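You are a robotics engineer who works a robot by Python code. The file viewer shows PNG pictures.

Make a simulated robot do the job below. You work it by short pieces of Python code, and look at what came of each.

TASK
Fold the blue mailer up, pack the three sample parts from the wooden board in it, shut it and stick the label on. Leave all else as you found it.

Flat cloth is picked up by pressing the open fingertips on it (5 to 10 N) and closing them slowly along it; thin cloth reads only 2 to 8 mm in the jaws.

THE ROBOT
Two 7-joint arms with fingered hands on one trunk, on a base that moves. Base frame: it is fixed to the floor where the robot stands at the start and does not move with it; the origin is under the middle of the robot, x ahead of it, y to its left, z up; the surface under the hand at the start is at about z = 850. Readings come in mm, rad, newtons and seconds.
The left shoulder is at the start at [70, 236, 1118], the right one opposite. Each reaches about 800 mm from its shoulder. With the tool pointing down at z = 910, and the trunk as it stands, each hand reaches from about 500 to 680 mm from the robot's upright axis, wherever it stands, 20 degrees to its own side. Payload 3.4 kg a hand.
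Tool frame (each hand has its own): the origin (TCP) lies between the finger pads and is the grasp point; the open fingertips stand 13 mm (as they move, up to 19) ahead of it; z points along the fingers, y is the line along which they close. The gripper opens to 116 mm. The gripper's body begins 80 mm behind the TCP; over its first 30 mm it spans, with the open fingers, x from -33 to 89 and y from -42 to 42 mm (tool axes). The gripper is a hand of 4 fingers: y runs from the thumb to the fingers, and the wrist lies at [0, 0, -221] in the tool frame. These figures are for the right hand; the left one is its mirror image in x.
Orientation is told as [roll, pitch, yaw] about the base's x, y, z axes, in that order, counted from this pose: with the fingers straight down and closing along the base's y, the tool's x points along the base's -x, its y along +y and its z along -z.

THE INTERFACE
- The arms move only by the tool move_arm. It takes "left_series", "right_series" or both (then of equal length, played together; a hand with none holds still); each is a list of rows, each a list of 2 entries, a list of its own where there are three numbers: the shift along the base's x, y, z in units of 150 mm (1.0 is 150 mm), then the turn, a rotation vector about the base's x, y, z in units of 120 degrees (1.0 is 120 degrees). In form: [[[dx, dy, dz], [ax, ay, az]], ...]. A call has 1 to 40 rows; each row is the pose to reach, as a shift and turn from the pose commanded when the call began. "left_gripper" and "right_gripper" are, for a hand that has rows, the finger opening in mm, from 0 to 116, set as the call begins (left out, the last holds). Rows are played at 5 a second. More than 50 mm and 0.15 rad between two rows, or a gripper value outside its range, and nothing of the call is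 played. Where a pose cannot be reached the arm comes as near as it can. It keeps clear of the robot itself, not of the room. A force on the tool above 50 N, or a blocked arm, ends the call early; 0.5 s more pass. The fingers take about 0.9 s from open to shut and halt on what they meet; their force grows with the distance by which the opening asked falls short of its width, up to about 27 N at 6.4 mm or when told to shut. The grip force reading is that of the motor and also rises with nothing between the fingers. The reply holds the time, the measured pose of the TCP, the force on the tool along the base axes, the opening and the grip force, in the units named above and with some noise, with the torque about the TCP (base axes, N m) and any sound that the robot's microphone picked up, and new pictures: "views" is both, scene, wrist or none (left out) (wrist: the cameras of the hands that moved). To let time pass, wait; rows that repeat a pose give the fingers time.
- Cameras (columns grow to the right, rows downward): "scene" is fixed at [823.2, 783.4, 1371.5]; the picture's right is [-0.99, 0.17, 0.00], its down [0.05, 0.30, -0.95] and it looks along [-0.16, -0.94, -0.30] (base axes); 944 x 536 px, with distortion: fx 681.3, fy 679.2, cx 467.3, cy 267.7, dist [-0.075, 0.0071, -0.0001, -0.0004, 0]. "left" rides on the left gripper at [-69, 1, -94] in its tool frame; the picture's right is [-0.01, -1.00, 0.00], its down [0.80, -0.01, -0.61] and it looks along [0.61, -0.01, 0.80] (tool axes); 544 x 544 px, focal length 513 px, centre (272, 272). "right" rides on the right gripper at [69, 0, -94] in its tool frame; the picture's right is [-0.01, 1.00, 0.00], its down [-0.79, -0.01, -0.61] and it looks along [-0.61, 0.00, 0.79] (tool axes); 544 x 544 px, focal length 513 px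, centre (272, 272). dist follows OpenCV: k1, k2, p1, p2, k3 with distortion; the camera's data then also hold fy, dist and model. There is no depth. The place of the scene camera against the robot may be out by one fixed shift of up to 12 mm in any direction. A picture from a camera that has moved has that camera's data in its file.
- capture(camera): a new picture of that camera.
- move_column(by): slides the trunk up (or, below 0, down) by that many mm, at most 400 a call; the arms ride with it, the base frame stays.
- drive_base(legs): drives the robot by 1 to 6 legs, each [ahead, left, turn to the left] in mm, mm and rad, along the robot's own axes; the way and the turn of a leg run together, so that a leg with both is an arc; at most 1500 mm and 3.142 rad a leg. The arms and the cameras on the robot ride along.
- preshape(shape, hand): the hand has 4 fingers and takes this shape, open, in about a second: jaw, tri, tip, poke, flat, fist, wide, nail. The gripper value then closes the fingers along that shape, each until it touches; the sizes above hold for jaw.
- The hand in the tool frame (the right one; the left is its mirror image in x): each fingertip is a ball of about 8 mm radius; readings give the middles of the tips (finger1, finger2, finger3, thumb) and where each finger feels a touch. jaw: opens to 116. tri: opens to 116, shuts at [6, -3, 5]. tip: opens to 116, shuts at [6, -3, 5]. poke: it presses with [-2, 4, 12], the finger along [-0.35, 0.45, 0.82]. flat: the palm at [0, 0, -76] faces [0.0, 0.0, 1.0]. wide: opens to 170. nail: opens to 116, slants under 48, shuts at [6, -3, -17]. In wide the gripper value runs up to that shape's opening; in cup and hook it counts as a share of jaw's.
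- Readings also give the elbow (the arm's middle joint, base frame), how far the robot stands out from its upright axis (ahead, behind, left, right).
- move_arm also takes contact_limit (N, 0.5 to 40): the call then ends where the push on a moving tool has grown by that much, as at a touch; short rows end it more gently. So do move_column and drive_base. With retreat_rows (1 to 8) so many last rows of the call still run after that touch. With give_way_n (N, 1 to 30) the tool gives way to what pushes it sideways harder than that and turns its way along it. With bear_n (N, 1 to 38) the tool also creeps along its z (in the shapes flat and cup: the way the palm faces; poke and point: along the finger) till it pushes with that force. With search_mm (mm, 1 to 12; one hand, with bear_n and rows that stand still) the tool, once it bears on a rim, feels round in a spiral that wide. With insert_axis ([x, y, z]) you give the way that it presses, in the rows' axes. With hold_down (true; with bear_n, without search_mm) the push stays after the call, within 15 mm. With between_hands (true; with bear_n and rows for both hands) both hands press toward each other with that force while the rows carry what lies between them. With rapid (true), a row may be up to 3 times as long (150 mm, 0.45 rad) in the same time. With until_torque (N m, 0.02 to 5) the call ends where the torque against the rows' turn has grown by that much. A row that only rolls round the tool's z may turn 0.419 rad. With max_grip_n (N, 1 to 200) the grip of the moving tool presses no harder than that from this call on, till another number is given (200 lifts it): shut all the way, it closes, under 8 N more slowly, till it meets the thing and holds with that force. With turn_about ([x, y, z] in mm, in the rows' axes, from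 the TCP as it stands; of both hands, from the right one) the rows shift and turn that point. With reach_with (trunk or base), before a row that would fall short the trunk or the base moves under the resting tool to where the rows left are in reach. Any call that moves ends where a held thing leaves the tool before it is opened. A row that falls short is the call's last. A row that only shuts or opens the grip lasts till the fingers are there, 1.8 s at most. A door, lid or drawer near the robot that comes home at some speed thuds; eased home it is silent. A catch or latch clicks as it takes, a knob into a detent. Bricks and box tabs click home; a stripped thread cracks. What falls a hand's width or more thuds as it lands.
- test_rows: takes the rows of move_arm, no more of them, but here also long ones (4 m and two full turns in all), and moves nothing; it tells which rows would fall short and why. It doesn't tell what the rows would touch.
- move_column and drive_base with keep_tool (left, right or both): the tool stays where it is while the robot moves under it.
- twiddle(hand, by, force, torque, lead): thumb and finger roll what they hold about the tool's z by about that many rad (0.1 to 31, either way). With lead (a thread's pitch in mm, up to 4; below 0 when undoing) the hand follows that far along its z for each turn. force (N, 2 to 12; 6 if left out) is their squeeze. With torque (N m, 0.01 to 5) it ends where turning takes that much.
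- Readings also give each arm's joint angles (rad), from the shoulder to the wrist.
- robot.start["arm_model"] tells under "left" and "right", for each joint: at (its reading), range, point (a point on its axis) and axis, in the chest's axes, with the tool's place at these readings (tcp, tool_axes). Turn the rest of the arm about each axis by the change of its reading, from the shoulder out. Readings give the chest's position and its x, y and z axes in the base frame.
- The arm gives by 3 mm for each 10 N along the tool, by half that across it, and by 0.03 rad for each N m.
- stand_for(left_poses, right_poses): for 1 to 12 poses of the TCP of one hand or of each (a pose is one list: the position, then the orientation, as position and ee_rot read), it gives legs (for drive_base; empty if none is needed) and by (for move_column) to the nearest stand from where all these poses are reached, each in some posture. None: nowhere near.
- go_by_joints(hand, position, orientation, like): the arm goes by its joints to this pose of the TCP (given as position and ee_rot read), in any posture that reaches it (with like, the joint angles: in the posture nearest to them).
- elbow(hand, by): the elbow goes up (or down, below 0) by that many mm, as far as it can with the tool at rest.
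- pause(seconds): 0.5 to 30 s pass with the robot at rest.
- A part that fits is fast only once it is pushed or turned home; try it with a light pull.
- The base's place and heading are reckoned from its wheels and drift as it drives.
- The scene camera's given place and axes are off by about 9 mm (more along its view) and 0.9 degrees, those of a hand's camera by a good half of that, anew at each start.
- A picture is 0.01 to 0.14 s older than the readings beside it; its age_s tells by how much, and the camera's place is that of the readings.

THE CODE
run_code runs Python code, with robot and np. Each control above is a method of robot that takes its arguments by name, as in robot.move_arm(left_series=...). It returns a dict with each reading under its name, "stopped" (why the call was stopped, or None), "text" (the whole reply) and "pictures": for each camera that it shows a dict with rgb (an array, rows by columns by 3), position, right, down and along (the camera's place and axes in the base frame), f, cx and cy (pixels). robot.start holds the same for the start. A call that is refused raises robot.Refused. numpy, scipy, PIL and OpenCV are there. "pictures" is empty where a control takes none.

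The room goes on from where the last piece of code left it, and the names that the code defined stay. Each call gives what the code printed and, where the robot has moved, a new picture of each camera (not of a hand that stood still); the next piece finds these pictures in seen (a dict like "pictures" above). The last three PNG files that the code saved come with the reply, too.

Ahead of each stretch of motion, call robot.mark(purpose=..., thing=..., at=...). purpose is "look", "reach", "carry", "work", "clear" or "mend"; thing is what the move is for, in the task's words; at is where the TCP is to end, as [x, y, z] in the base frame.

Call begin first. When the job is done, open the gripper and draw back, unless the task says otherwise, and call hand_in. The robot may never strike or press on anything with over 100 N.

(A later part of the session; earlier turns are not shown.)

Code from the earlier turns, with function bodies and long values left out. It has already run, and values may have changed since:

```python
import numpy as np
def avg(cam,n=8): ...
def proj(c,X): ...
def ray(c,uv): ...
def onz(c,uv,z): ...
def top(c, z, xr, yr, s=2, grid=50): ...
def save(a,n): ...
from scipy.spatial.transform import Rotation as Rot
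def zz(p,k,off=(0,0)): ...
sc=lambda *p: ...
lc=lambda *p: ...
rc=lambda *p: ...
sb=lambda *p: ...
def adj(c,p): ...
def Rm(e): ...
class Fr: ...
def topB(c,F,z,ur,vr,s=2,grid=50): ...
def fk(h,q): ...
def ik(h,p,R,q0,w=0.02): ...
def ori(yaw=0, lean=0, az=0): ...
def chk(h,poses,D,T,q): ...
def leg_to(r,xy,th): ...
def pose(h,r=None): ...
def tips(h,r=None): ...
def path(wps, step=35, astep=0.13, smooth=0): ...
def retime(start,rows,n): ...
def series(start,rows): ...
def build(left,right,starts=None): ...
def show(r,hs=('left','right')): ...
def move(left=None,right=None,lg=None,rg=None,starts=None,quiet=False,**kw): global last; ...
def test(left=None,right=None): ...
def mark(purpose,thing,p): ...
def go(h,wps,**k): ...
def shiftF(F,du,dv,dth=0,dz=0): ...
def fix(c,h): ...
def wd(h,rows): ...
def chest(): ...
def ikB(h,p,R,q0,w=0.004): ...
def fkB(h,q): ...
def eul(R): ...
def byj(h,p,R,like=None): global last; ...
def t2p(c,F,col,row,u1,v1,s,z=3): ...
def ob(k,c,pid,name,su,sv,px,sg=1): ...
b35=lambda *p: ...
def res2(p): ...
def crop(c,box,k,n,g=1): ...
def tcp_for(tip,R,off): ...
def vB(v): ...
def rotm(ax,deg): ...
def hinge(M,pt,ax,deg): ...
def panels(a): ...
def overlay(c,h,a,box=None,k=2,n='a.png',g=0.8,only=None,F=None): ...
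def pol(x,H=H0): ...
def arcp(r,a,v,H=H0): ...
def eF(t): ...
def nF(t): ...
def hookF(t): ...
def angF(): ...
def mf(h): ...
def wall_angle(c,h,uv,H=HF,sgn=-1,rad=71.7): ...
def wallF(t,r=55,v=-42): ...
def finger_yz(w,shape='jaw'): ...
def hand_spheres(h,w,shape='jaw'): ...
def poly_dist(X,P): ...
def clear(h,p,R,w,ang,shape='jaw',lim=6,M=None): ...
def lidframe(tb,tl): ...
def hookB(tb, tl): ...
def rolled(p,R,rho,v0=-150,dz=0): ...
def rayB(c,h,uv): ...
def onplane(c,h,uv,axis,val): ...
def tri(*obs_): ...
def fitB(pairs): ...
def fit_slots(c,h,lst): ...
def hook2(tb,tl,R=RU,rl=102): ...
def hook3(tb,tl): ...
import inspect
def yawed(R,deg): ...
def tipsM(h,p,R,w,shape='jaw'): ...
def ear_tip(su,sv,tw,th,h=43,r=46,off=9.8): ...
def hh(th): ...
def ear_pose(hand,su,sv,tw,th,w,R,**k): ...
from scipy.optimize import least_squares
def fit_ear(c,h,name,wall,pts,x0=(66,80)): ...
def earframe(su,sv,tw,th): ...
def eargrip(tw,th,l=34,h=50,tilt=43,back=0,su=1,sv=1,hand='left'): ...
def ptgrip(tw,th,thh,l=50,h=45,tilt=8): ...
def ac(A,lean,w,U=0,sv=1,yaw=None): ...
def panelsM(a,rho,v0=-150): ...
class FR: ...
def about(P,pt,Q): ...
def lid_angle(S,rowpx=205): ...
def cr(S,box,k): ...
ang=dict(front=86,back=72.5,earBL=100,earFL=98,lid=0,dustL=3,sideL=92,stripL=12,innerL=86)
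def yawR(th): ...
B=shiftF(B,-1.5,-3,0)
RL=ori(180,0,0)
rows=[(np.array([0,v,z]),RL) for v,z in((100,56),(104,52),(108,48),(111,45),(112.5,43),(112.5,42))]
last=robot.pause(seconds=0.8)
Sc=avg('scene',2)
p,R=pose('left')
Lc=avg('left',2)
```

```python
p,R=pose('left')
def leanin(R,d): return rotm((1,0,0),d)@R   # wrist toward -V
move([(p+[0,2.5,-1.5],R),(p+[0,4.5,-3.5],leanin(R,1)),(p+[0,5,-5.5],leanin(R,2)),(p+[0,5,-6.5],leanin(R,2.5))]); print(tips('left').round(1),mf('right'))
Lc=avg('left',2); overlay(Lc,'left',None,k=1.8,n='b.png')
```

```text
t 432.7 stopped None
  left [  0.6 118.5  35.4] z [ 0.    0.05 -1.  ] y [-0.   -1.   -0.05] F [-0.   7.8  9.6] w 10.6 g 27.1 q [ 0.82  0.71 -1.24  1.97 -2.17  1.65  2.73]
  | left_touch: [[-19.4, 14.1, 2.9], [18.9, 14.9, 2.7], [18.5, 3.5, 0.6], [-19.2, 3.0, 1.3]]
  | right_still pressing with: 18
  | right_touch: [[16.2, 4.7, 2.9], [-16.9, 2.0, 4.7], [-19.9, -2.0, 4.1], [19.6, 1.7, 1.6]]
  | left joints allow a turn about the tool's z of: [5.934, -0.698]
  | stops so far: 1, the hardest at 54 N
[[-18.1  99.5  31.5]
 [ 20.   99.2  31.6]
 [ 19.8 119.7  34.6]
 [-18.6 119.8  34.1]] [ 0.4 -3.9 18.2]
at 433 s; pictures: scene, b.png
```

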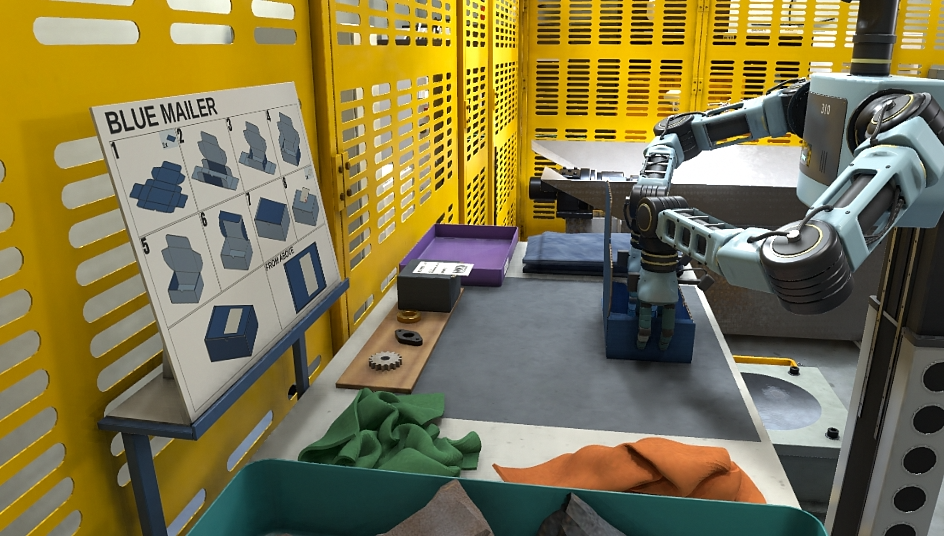

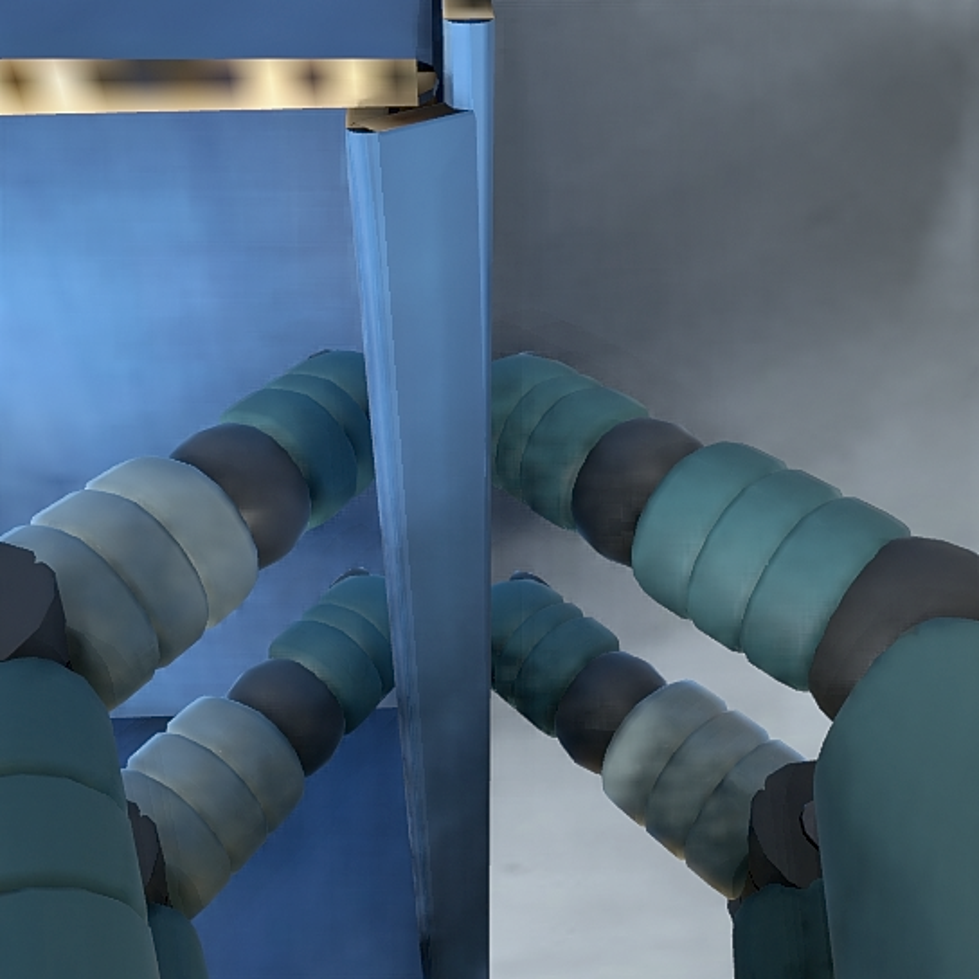

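```python
ang.update(stripL=50,innerL=130)
def palm_pose(tilt,U,V,zmean,sv=1):
    R=ori(180 if sv>0 else 0,tilt,180); return np.array([U,sv*V,zmean])-5*R[:,2],R
for zm in(42,35,30):
    P=palm_pose(38,23,108,zm); print(P[0].round(),tipsM('left',*P,8).round().tolist(),{k:v for k,v in clear('left',*P,8,ang,lim=10).items() if not k[2:3] in 'tl' or k.startswith(('body','cam','box'))})
P=palm_pose(38,23,105,42)
rows=go('left',[(np.array([6,105,42.]),ori(180,8,180)),P],astep=0.1)
print(wd('left',rows)); test(rows+[palm_pose(38,23,109,28)])
```

```text
[ 20. 108.  46.] [[8.0, 96.0, 30.0], [38.0, 96.0, 54.0], [38.0, 120.0, 54.0], [8.0, 120.0, 30.0]] {'body/innerL': 9.0, 'body/stripL': 9.8}
[ 20. 108.  39.] [[8.0, 96.0, 23.0], [38.0, 96.0, 47.0], [38.0, 120.0, 47.0], [8.0, 120.0, 23.0]] {'body/innerL': 2.1, 'body/stripL': 2.8, 'body/sideL': 6.7, 'cam/innerL': 7.3, 'cam/stripL': 7.9, 'cam/sideL': 9.2}
[ 20. 108.  34.] [[8.0, 96.0, 18.0], [38.0, 96.0, 42.0], [38.0, 120.0, 42.0], [8.0, 120.0, 18.0]] {'body/innerL': -2.9, 'body/stripL': -2.2, 'body/sideL': 1.9, 'cam/innerL': 3.6, 'cam/stripL': 4.1, 'cam/sideL': 4.8, 'body/earFL': 6.6, 'cam/front': 7.4, 'thp/stripL': 8.1, 'thp/sideL': 8.2, 'cam/earFL': 8.6}
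[356. 342. 329. 318. 309. 303. 300.]
TEST left hand would fall short: row 7, 8 (row 7: joint 5, 7 at its end (1 is at the shoulder); short by 2.0 mm and 0.105 rad; another posture of the arm reaches the last pose; with reach_with the robot looks for a place from which the rows are in reach)
left fingertips at the last pose, as now bent (base frame): [[335.0, -239.0, 866.0], [364.0, -248.0, 889.0], [369.0, -229.0, 891.0], [341.0, -219.0, 867.0]]
at 433 s; pictures: scene
```

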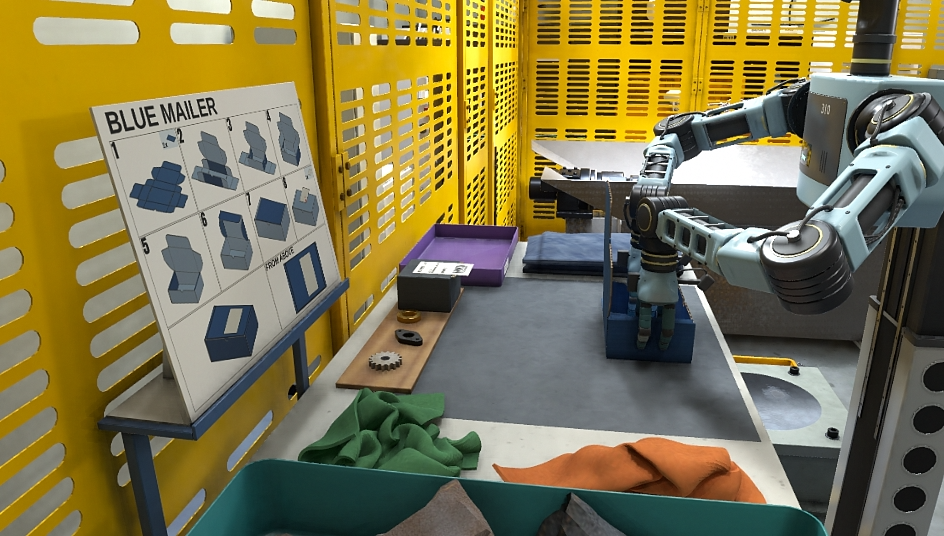

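```python
def palm_pose(tilt,U,V,zmean,out=0,sv=1):
    R=rotm((1,0,0),-out*sv)@ori(180 if sv>0 else 0,tilt,180); return np.array([U,sv*V,zmean])-5*R[:,2],R
for tilt,out,U in((34,0,15),(35,6,15),(36,8,12),(35,10,12)):
    P=palm_pose(tilt,U,106,42,out); Pe=palm_pose(tilt,U,109,24,out)
    rows=go('left',[(np.array([4,105,42.]),ori(180,8,180)),P],astep=0.1)
    t=robot.test_rows(**build(rows+[Pe],None))['text'].split('\n')[0]
    print(tilt,out,U,t[:130]); print('   ',tipsM('left',*Pe,8)[:,2].round(),{k:v for k,v in clear('left',*Pe,8,{**ang,'stripL':90,'innerL':90},lim=8).items() if not k[2:3] in 'tl' or k.startswith(('body','cam','box'))})
```

```text
34 0 15 left hand would fall short: row 7 (row 7: joint 5, 7 at its end (1 is at the shoulder); short by 16.0 mm and 0.035 rad; another po
    [13. 35. 35. 13.] {'body/innerL': 0.2, 'body/sideL': 0.7, 'body/stripL': 1.3, 'body/earFL': 5.4, 'cam/sideL': 7.4, 'thp/stripL': 8.0}
35 6 15 left hand would fall short: row 7, 8 (row 7: joint 5, 7 at its end (1 is at the shoulder); short by 1.0 mm and 0.052 rad; another 
    [14. 36. 34. 12.] {'body/sideL': -0.9, 'body/stripL': -0.1, 'body/innerL': 1.1, 'body/earFL': 5.0, 'f1p/stripL': 5.2, 'f1p/innerL': 5.9, 'cam/sideL': 6.6}
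36 8 12 left hand would fall short: row 7, 8 (row 7: joint 5, 7 at its end (1 is at the shoulder); short by 0.0 mm and 0.07 rad; another p
    [15. 37. 33. 11.] {'body/sideL': -1.5, 'body/stripL': -1.0, 'body/innerL': 1.2, 'f1p/stripL': 3.3, 'f1p/innerL': 4.0, 'body/earFL': 4.3, 'body/front': 5.8, 'f1p/earFL': 7.2}
35 10 12 left hand would fall short: row 7, 8 (row 7: joint 5, 7 at its end (1 is at the shoulder); short by 1.0 mm and 0.052 rad; another 
    [15. 37. 33. 11.] {'body/sideL': 0.6, 'body/stripL': 0.8, 'body/innerL': 1.5, 'f1p/stripL': 2.0, 'f1p/innerL': 2.5, 'f1p/earFL': 6.4, 'body/earFL': 6.4, 'f1p/sideL': 6.5, 'body/front': 7.7}
at 433 s; pictures: scene
```

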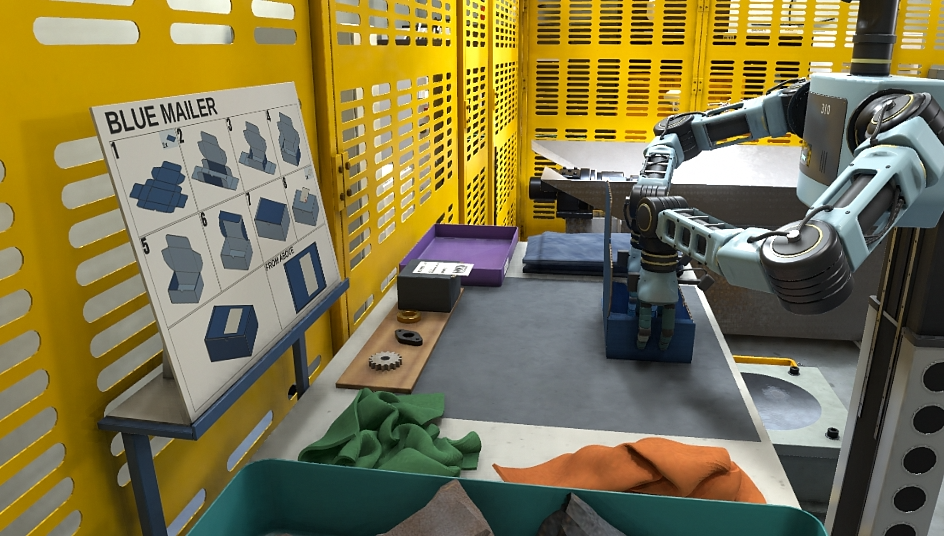

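```python
def palm_pose(tilt,U,V,zmean,yw=0,sv=1):
    R=ori((180 if sv>0 else 0)+yw,tilt,180); return np.array([U,sv*V,zmean])-5*R[:,2],R
for tilt,yw,U in((35,-5,20),(35,-8,20),(36,-10,22)):
    P=palm_pose(tilt,U,106,40,yw); Pe=palm_pose(tilt,U,109,24,yw)
    rows=go('left',[(np.array([4,105,42.]),ori(180+yw/2,8,180)),P],astep=0.1)
    t=robot.test_rows(**build(rows+[Pe],None))['text'].split('\n')[0]
    print(tilt,yw,U,t[:130]); print('   ',tipsM('left',*Pe,8).round().tolist(),{k:v for k,v in clear('left',*Pe,8,{**ang,'stripL':90,'innerL':90},lim=8).items() if not k[2:3] in 'tl' or k.startswith(('body','cam','box'))})
```

```text
35 -5 20 left hand would fall short: row 8 (row 8: joint 5, 7 at its end (1 is at the shoulder); short by 14.0 mm and 0.035 rad; another po
    [[4.0, 99.0, 13.0], [35.0, 95.0, 34.0], [36.0, 119.0, 35.0], [5.0, 123.0, 14.0]] {'body/sideL': -0.9, 'body/innerL': -0.6, 'body/stripL': 0.1, 'cam/sideL': 3.6, 'body/earFL': 4.5, 'cam/innerL': 6.4, 'cam/stripL': 6.7, 'cam/front': 6.9}
35 -8 20 left hand would fall short: row 8 (row 8: joint 5, 7 at its end (1 is at the shoulder); short by 18.0 mm and 0.017 rad; another po
    [[3.0, 100.0, 12.0], [34.0, 94.0, 34.0], [37.0, 118.0, 36.0], [6.0, 124.0, 14.0]] {'body/sideL': -0.9, 'body/innerL': -0.1, 'body/stripL': 0.2, 'cam/sideL': 3.9, 'body/earFL': 4.7, 'cam/stripL': 6.8, 'f1p/stripL': 7.1, 'cam/innerL': 7.1, 'cam/front': 7.3}
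36 -10 22 left hand would fall short: row 8 (row 8: joint 5, 7 at its end (1 is at the shoulder); short by 13.0 mm and 0.017 rad; another po
    [[5.0, 100.0, 12.0], [35.0, 94.0, 34.0], [39.0, 118.0, 36.0], [9.0, 124.0, 14.0]] {'body/sideL': -2.1, 'body/stripL': -1.0, 'body/innerL': -0.8, 'cam/sideL': 2.3, 'body/earFL': 3.8, 'cam/stripL': 5.1, 'cam/front': 5.9, 'cam/innerL': 5.9, 'f1p/stripL': 6.2, 'f1p/innerL': 7.3, 'cam/earFL': 7.4, 'body/front': 7.6}
at 433 s; pictures: scene
```

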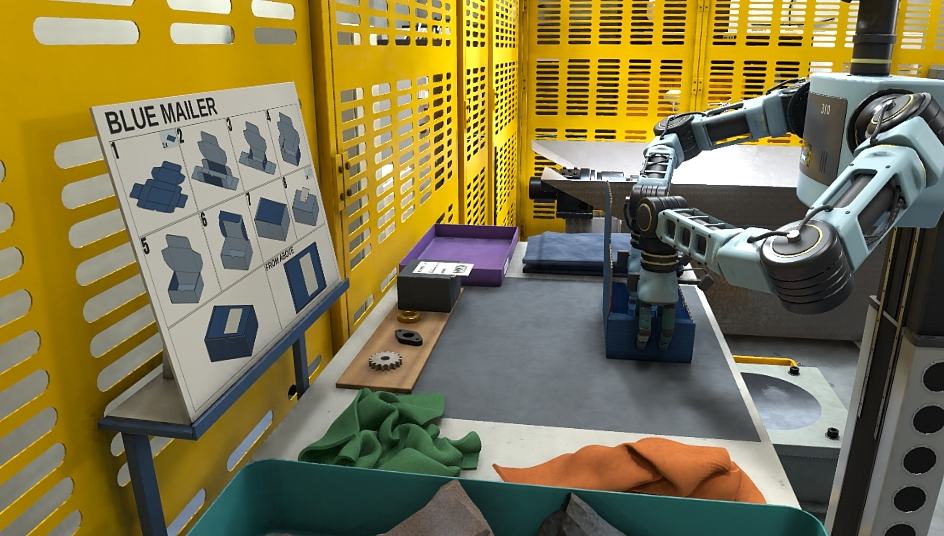

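```python
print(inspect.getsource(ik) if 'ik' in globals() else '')
def nullscan(h,p,R,q0,dz=0,js=np.arange(-2.2,-0.3,0.15)):
    c,A=chest(); c=c+[0,0,dz]; tp=A.T@(B.w(p)-c); tR=A.T@B.R@R; out=[]; q=np.array(q0,float)
    for q3 in js:
        def f(x):
            qq=np.r_[x[:2],q3,x[2:]]; pp,RR,_,_=fk(h,qq); return np.r_[(pp-tp),200*Rot.from_matrix(RR@tR.T).as_rotvec()]
        r=least_squares(f,np.r_[q[:2],q[3:]]); qq=np.r_[r.x[:2],q3,r.x[2:]]
        if np.abs(r.fun).max()<0.5: out.append(qq.round(2))
    return np.array(out)
q0=last['left_joint angles']
for tilt,yw in((35,0),(35,-8)):
    print(tilt,yw); print(nullscan('left',*palm_pose(tilt,20,109,25,yw),q0))
print('trunk -100'); print(nullscan('left',*palm_pose(35,20,109,25,0),q0,dz=-100))
```

```text
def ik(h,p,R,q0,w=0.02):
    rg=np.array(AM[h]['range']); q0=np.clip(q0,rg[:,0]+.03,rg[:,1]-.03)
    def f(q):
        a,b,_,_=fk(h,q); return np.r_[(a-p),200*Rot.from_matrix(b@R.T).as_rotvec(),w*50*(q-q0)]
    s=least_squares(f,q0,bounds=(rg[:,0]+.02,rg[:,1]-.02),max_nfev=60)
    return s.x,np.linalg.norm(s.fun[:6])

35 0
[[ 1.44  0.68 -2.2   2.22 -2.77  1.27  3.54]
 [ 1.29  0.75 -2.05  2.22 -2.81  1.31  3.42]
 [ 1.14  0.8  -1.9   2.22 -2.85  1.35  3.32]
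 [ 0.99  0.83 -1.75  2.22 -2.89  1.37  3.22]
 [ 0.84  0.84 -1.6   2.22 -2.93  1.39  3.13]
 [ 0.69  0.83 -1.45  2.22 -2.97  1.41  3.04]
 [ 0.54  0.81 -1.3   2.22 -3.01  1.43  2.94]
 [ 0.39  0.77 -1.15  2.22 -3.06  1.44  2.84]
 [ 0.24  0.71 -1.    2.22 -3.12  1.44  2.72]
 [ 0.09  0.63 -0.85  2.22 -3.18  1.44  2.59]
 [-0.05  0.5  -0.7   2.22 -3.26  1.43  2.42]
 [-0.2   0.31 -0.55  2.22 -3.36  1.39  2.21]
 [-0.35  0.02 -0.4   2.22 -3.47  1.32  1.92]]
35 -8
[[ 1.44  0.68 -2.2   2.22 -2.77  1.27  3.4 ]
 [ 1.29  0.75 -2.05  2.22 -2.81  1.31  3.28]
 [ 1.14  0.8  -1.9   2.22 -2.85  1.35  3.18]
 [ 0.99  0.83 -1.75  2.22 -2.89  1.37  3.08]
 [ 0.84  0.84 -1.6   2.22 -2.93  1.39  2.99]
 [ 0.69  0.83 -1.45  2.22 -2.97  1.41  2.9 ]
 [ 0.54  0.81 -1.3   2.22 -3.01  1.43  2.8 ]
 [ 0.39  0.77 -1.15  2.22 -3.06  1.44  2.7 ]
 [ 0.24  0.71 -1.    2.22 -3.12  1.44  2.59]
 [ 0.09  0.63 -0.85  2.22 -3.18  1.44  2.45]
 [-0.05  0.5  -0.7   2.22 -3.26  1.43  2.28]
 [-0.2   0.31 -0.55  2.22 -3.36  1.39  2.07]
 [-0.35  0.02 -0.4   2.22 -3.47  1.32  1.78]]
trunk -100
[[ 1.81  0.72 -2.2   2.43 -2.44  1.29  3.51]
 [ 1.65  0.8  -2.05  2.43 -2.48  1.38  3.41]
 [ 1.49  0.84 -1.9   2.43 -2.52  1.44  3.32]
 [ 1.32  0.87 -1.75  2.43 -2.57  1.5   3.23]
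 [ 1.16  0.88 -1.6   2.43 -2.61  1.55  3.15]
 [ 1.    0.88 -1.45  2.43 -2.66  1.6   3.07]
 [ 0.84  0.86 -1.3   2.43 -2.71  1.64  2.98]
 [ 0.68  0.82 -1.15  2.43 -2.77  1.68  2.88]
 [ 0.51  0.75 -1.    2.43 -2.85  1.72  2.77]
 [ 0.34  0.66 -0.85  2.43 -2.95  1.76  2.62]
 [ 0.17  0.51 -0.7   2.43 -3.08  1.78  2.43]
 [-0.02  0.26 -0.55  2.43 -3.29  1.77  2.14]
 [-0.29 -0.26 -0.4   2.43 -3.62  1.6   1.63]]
at 433 s; pictures: none, as the robot has not moved
```

```python
p,R=pose('left'); print(p)
mark('work','left double wall of the mailer',palm_pose(35,20,109,25)[0])
move([(np.array([2,112,41.]),ori(180,2,180)),(np.array([4,107,45.]),ori(179,5,180)),(np.array([6,106.5,46.]),ori(178,8,180))],lg=19); print(tips('left').round(1))
last=robot.move_column(by=-100,keep_tool='both'); show(last); print(tips('left').round(1))
Lc=avg('left',2); Sc=avg('scene',2)
overlay(Lc,'left',None,k=1.8,n='b.png'); overlay(Sc,'scene',ang,box=(540,160,840,440),k=4,n='a.png')
```

```text
[  0.56228952 118.49489788  35.4       ]
t 434.1 stopped None
  left [  3.8 108.5  42.4] z [ 0.13  0.   -0.99] y [-0.03 -1.   -0.01] F [-1.7 11.2 -0.6] w 18.7 g 0.0 q [ 0.81  0.75 -1.25  2.07 -2.28  1.58  2.76]
  | left_touch: [-, [18.1, 14.3, 4.8], [18.9, -3.3, 2.5], [-18.4, -4.4, 3.5]]
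  | right_still pressing with: 18
  | right_touch: [[17.1, 5.8, 3.0], [-17.2, 2.1, 3.9], [-19.8, -1.1, 4.8], [19.2, 0.6, 2.0]]
  | left joints allow a turn about the tool's z of: [6.109, -0.698]
  | stops so far: 1, the hardest at 54 N
[[-15.7  85.8  36.4]
 [ 22.2  87.9  41.1]
 [ 23.7 118.2  42.5]
 [-14.4 117.9  37.9]]
t 436.5 stopped None
  left [  4.8 108.7  43.5] z [ 0.13  0.   -0.99] y [-0.03 -1.   -0.01] F [-1.  15.9 -0.6] w 13.9 g 0.1 q [ 0.96  0.75 -1.12  2.19 -2.06  1.79  2.81]
  right [  0.3 -90.2  16.1] z [-0.   -0.01 -1.  ] y [-0.    1.   -0.01] F [  1.5 -10.7  18. ] w 2.3 g 27.3 q [ 1.42  0.58 -1.64  1.97  1.39 -1.49 -0.18]
  | left_touch: [[-18.8, 10.4, 3.4], [18.7, 9.4, 2.4], [18.8, -0.9, 1.3], [-18.4, -1.6, 2.2]]
  | right_still pressing with: 18
  | right_touch: [[16.9, 5.3, 3.0], [-16.5, 2.6, 4.1], [-19.5, -2.0, 3.8], [19.4, 0.6, 1.9]]
  | stops so far: 1, the hardest at 54 N
[[-14.8  93.3  37.7]
 [ 23.1  92.8  43. ]
 [ 24.3 114.1  43.8]
 [-13.1 115.4  38.7]]
at 437 s; pictures: scene, left, b.png, a.png
```

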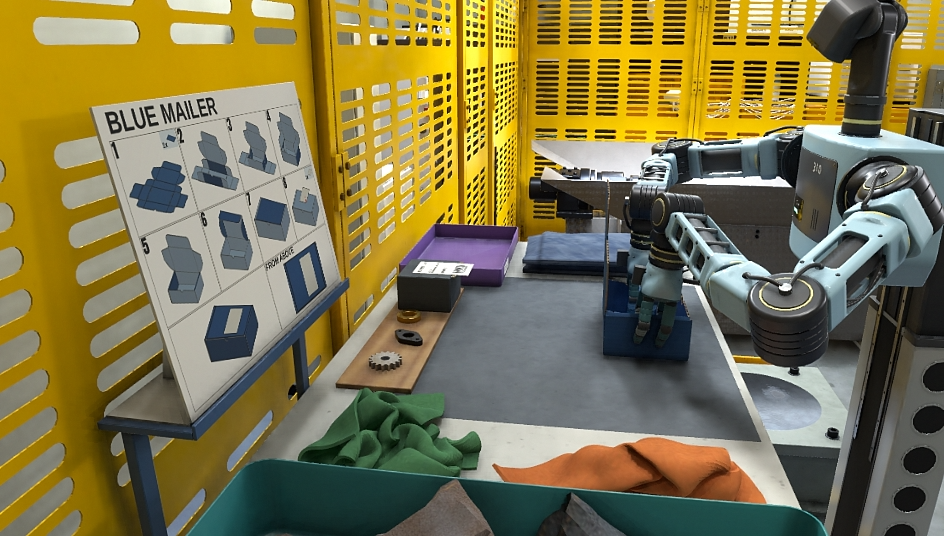

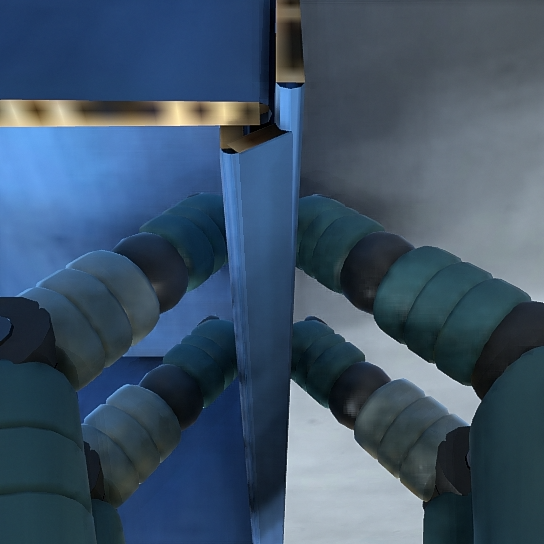

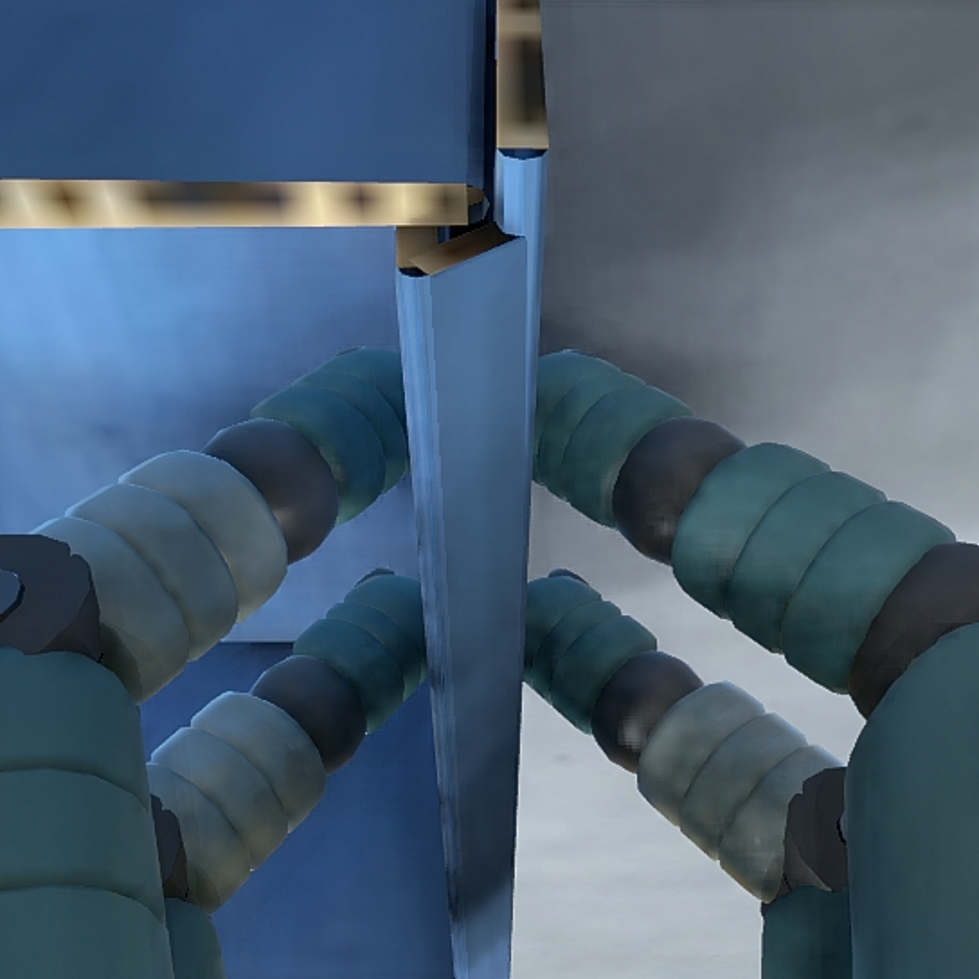

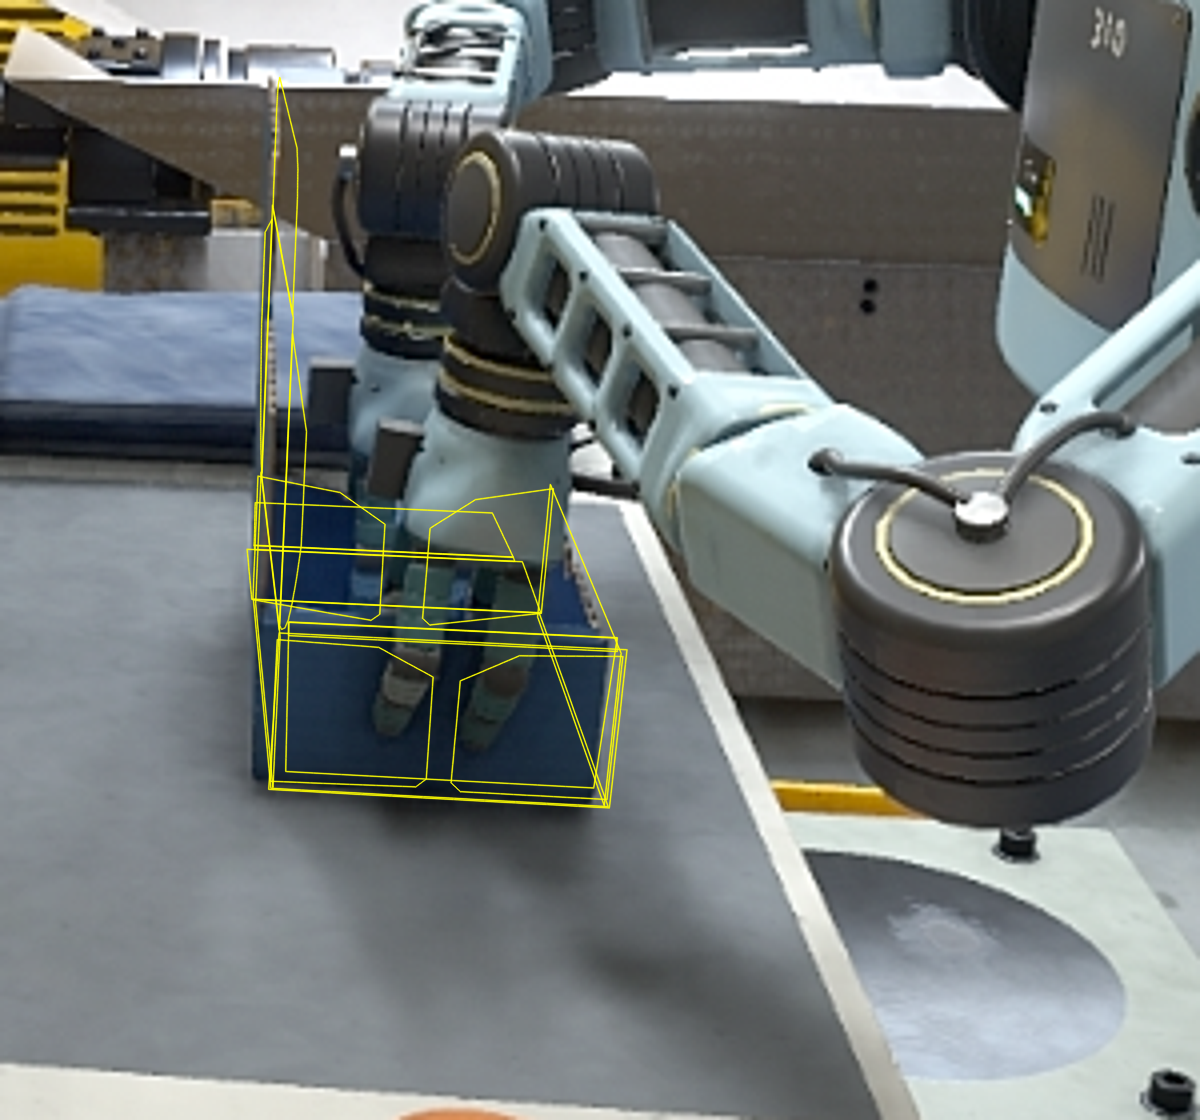

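```python
cs=avg('scene',6); cl=avg('left',6); cr=avg('right',6)
overlay(cs,'scene',ang,(540,160,840,440),3.3,'a.png')
crop(cl,(0,0,544,544),1.8,'b.png',0.8)
crop(cr,(0,0,544,544),1.8,'c.png',0.8)
show(last)
print(tips('left').round(1)); print(tips('right').round(1))
```

```text
t 436.5 stopped None
  left [  4.8 108.7  43.5] z [ 0.13  0.   -0.99] y [-0.03 -1.   -0.01] F [-1.  15.9 -0.6] w 13.9 g 0.1 q [ 0.96  0.75 -1.12  2.19 -2.06  1.79  2.81]
  right [  0.3 -90.2  16.1] z [-0.   -0.01 -1.  ] y [-0.    1.   -0.01] F [  1.5 -10.7  18. ] w 2.3 g 27.3 q [ 1.42  0.58 -1.64  1.97  1.39 -1.49 -0.18]
  | left_touch: [[-18.8, 10.4, 3.4], [18.7, 9.4, 2.4], [18.8, -0.9, 1.3], [-18.4, -1.6, 2.2]]
  | right_still pressing with: 18
  | right_touch: [[16.9, 5.3, 3.0], [-16.5, 2.6, 4.1], [-19.5, -2.0, 3.8], [19.4, 0.6, 1.9]]
  | stops so far: 1, the hardest at 54 N
[[-14.8  93.3  37.7]
 [ 23.1  92.8  43. ]
 [ 24.3 114.1  43.8]
 [-13.1 115.4  38.7]]
[[-18.9 -81.3  13.1]
 [ 19.8 -84.6  11.8]
 [ 19.7 -96.7  11.5]
 [-17.2 -94.5  14.6]]
at 437 s; pictures: a.png, b.png, c.png
```

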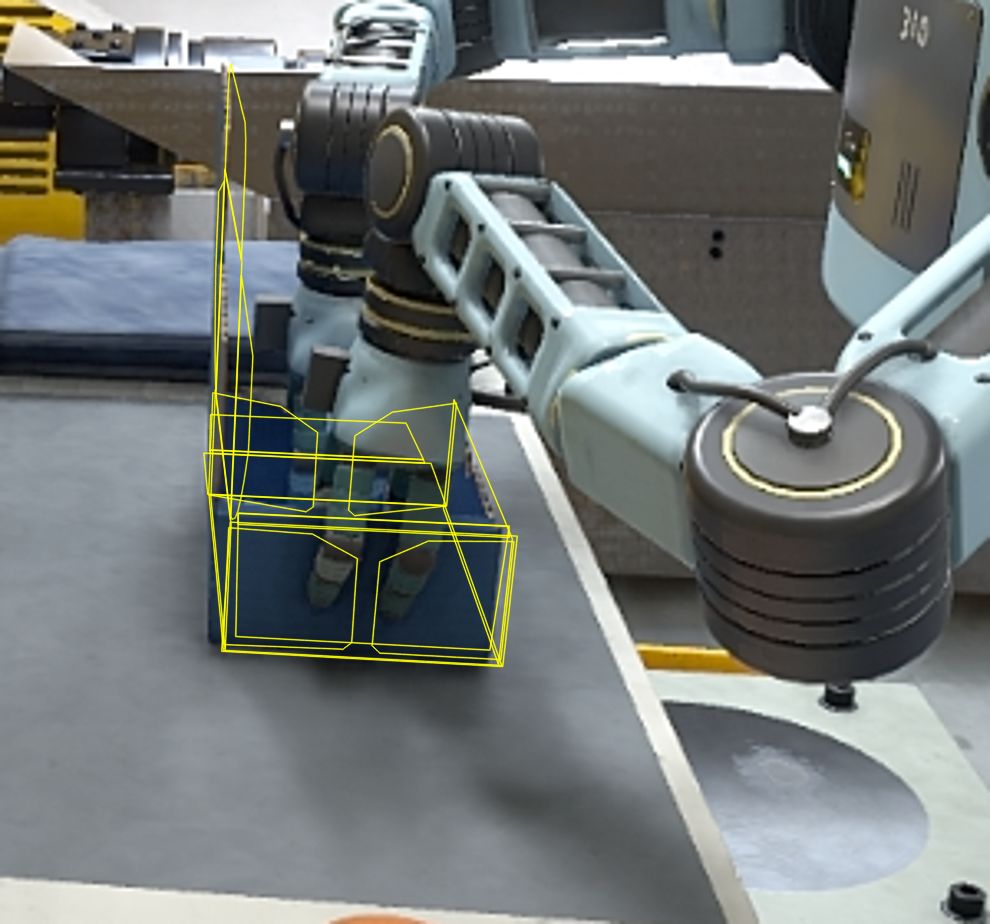

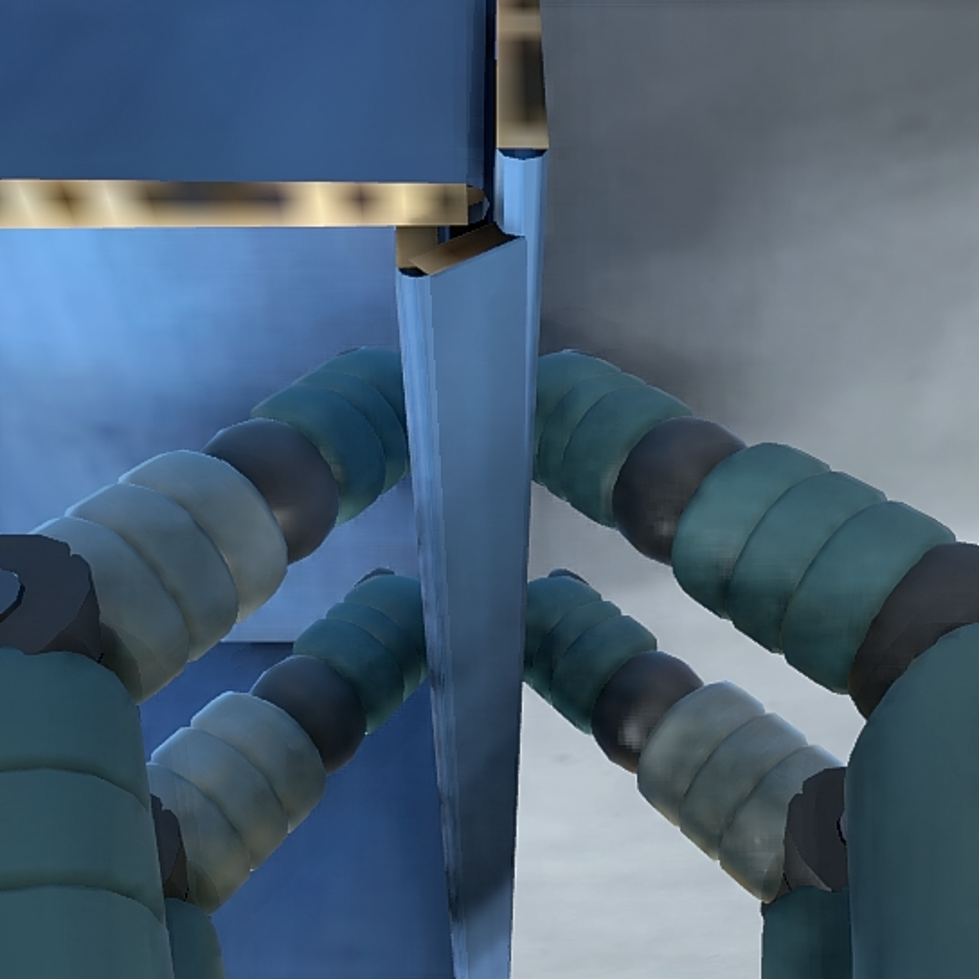

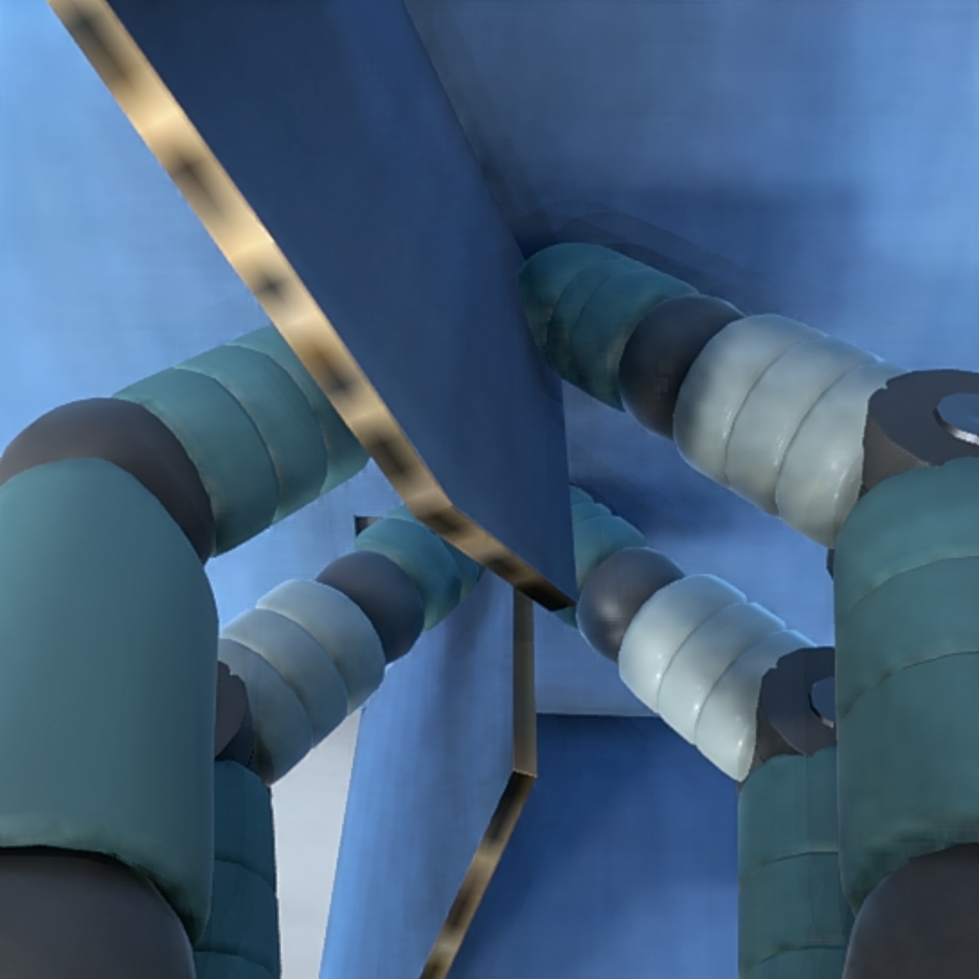

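```python
k=1.8
for nm,uv,z in [('outer edge near',(541,250),76),('outer edge far',(511,970),76),('inner edge near',(397,275),80),('inner edge far',(452,970),80),('front top outer L',(5,180),72.8),('front top outer R',(465,184),72.8),('front top inner L',(5,227),72.8),('front top inner R',(465,225),72.8),('outer wall end top',(497,152),75.3),('outer wall end top2',(546,150),75.3),('back base line',(230,642),2.2),('back base line2',(330,642),2.2)]:
    print(nm,onplane(cl,'left',[np.array(uv)/k],2,z).round(1))
for nm,uv,z in [('slot corner',(356,517),2.2),('slot corner2',(376,517),2.2),('back base line',(540,713),2.2),('back base line2',(655,716),2.2)]:
    print(nm,onplane(cr,'right',[np.array(uv)/k],2,z).round(1))
overlay(cl,'left',ang,None,1.8,'a.png'); overlay(cr,'right',ang,None,1.8,'b.png')
```

```text
outer edge near [[-58.4 110.5  76. ]]
outer edge far [[ 66.1 107.   76. ]]
inner edge near [[-59.5 102.3  80. ]]
inner edge far [[52.8 98.7 80. ]]
front top outer L [[-62.3  79.2  72.8]]
front top outer R [[-61.1 106.1  72.8]]
front top inner L [[-59.3  78.   72.8]]
front top inner R [[-58.4 106.   72.8]]
outer wall end top [[-64.1 108.   75.3]]
outer wall end top2 [[-64.1 110.7  75.3]]
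back base line [[80.3 46.8  2.2]]
back base line2 [[81.4 68.9  2.2]]
slot corner [[  25.7 -113.2    2.2]]
slot corner2 [[  25.7 -110.     2.2]]
back base line [[ 75.  -82.2   2.2]]
back base line2 [[ 75.9 -59.7   2.2]]
at 437 s; pictures: a.png, b.png
```

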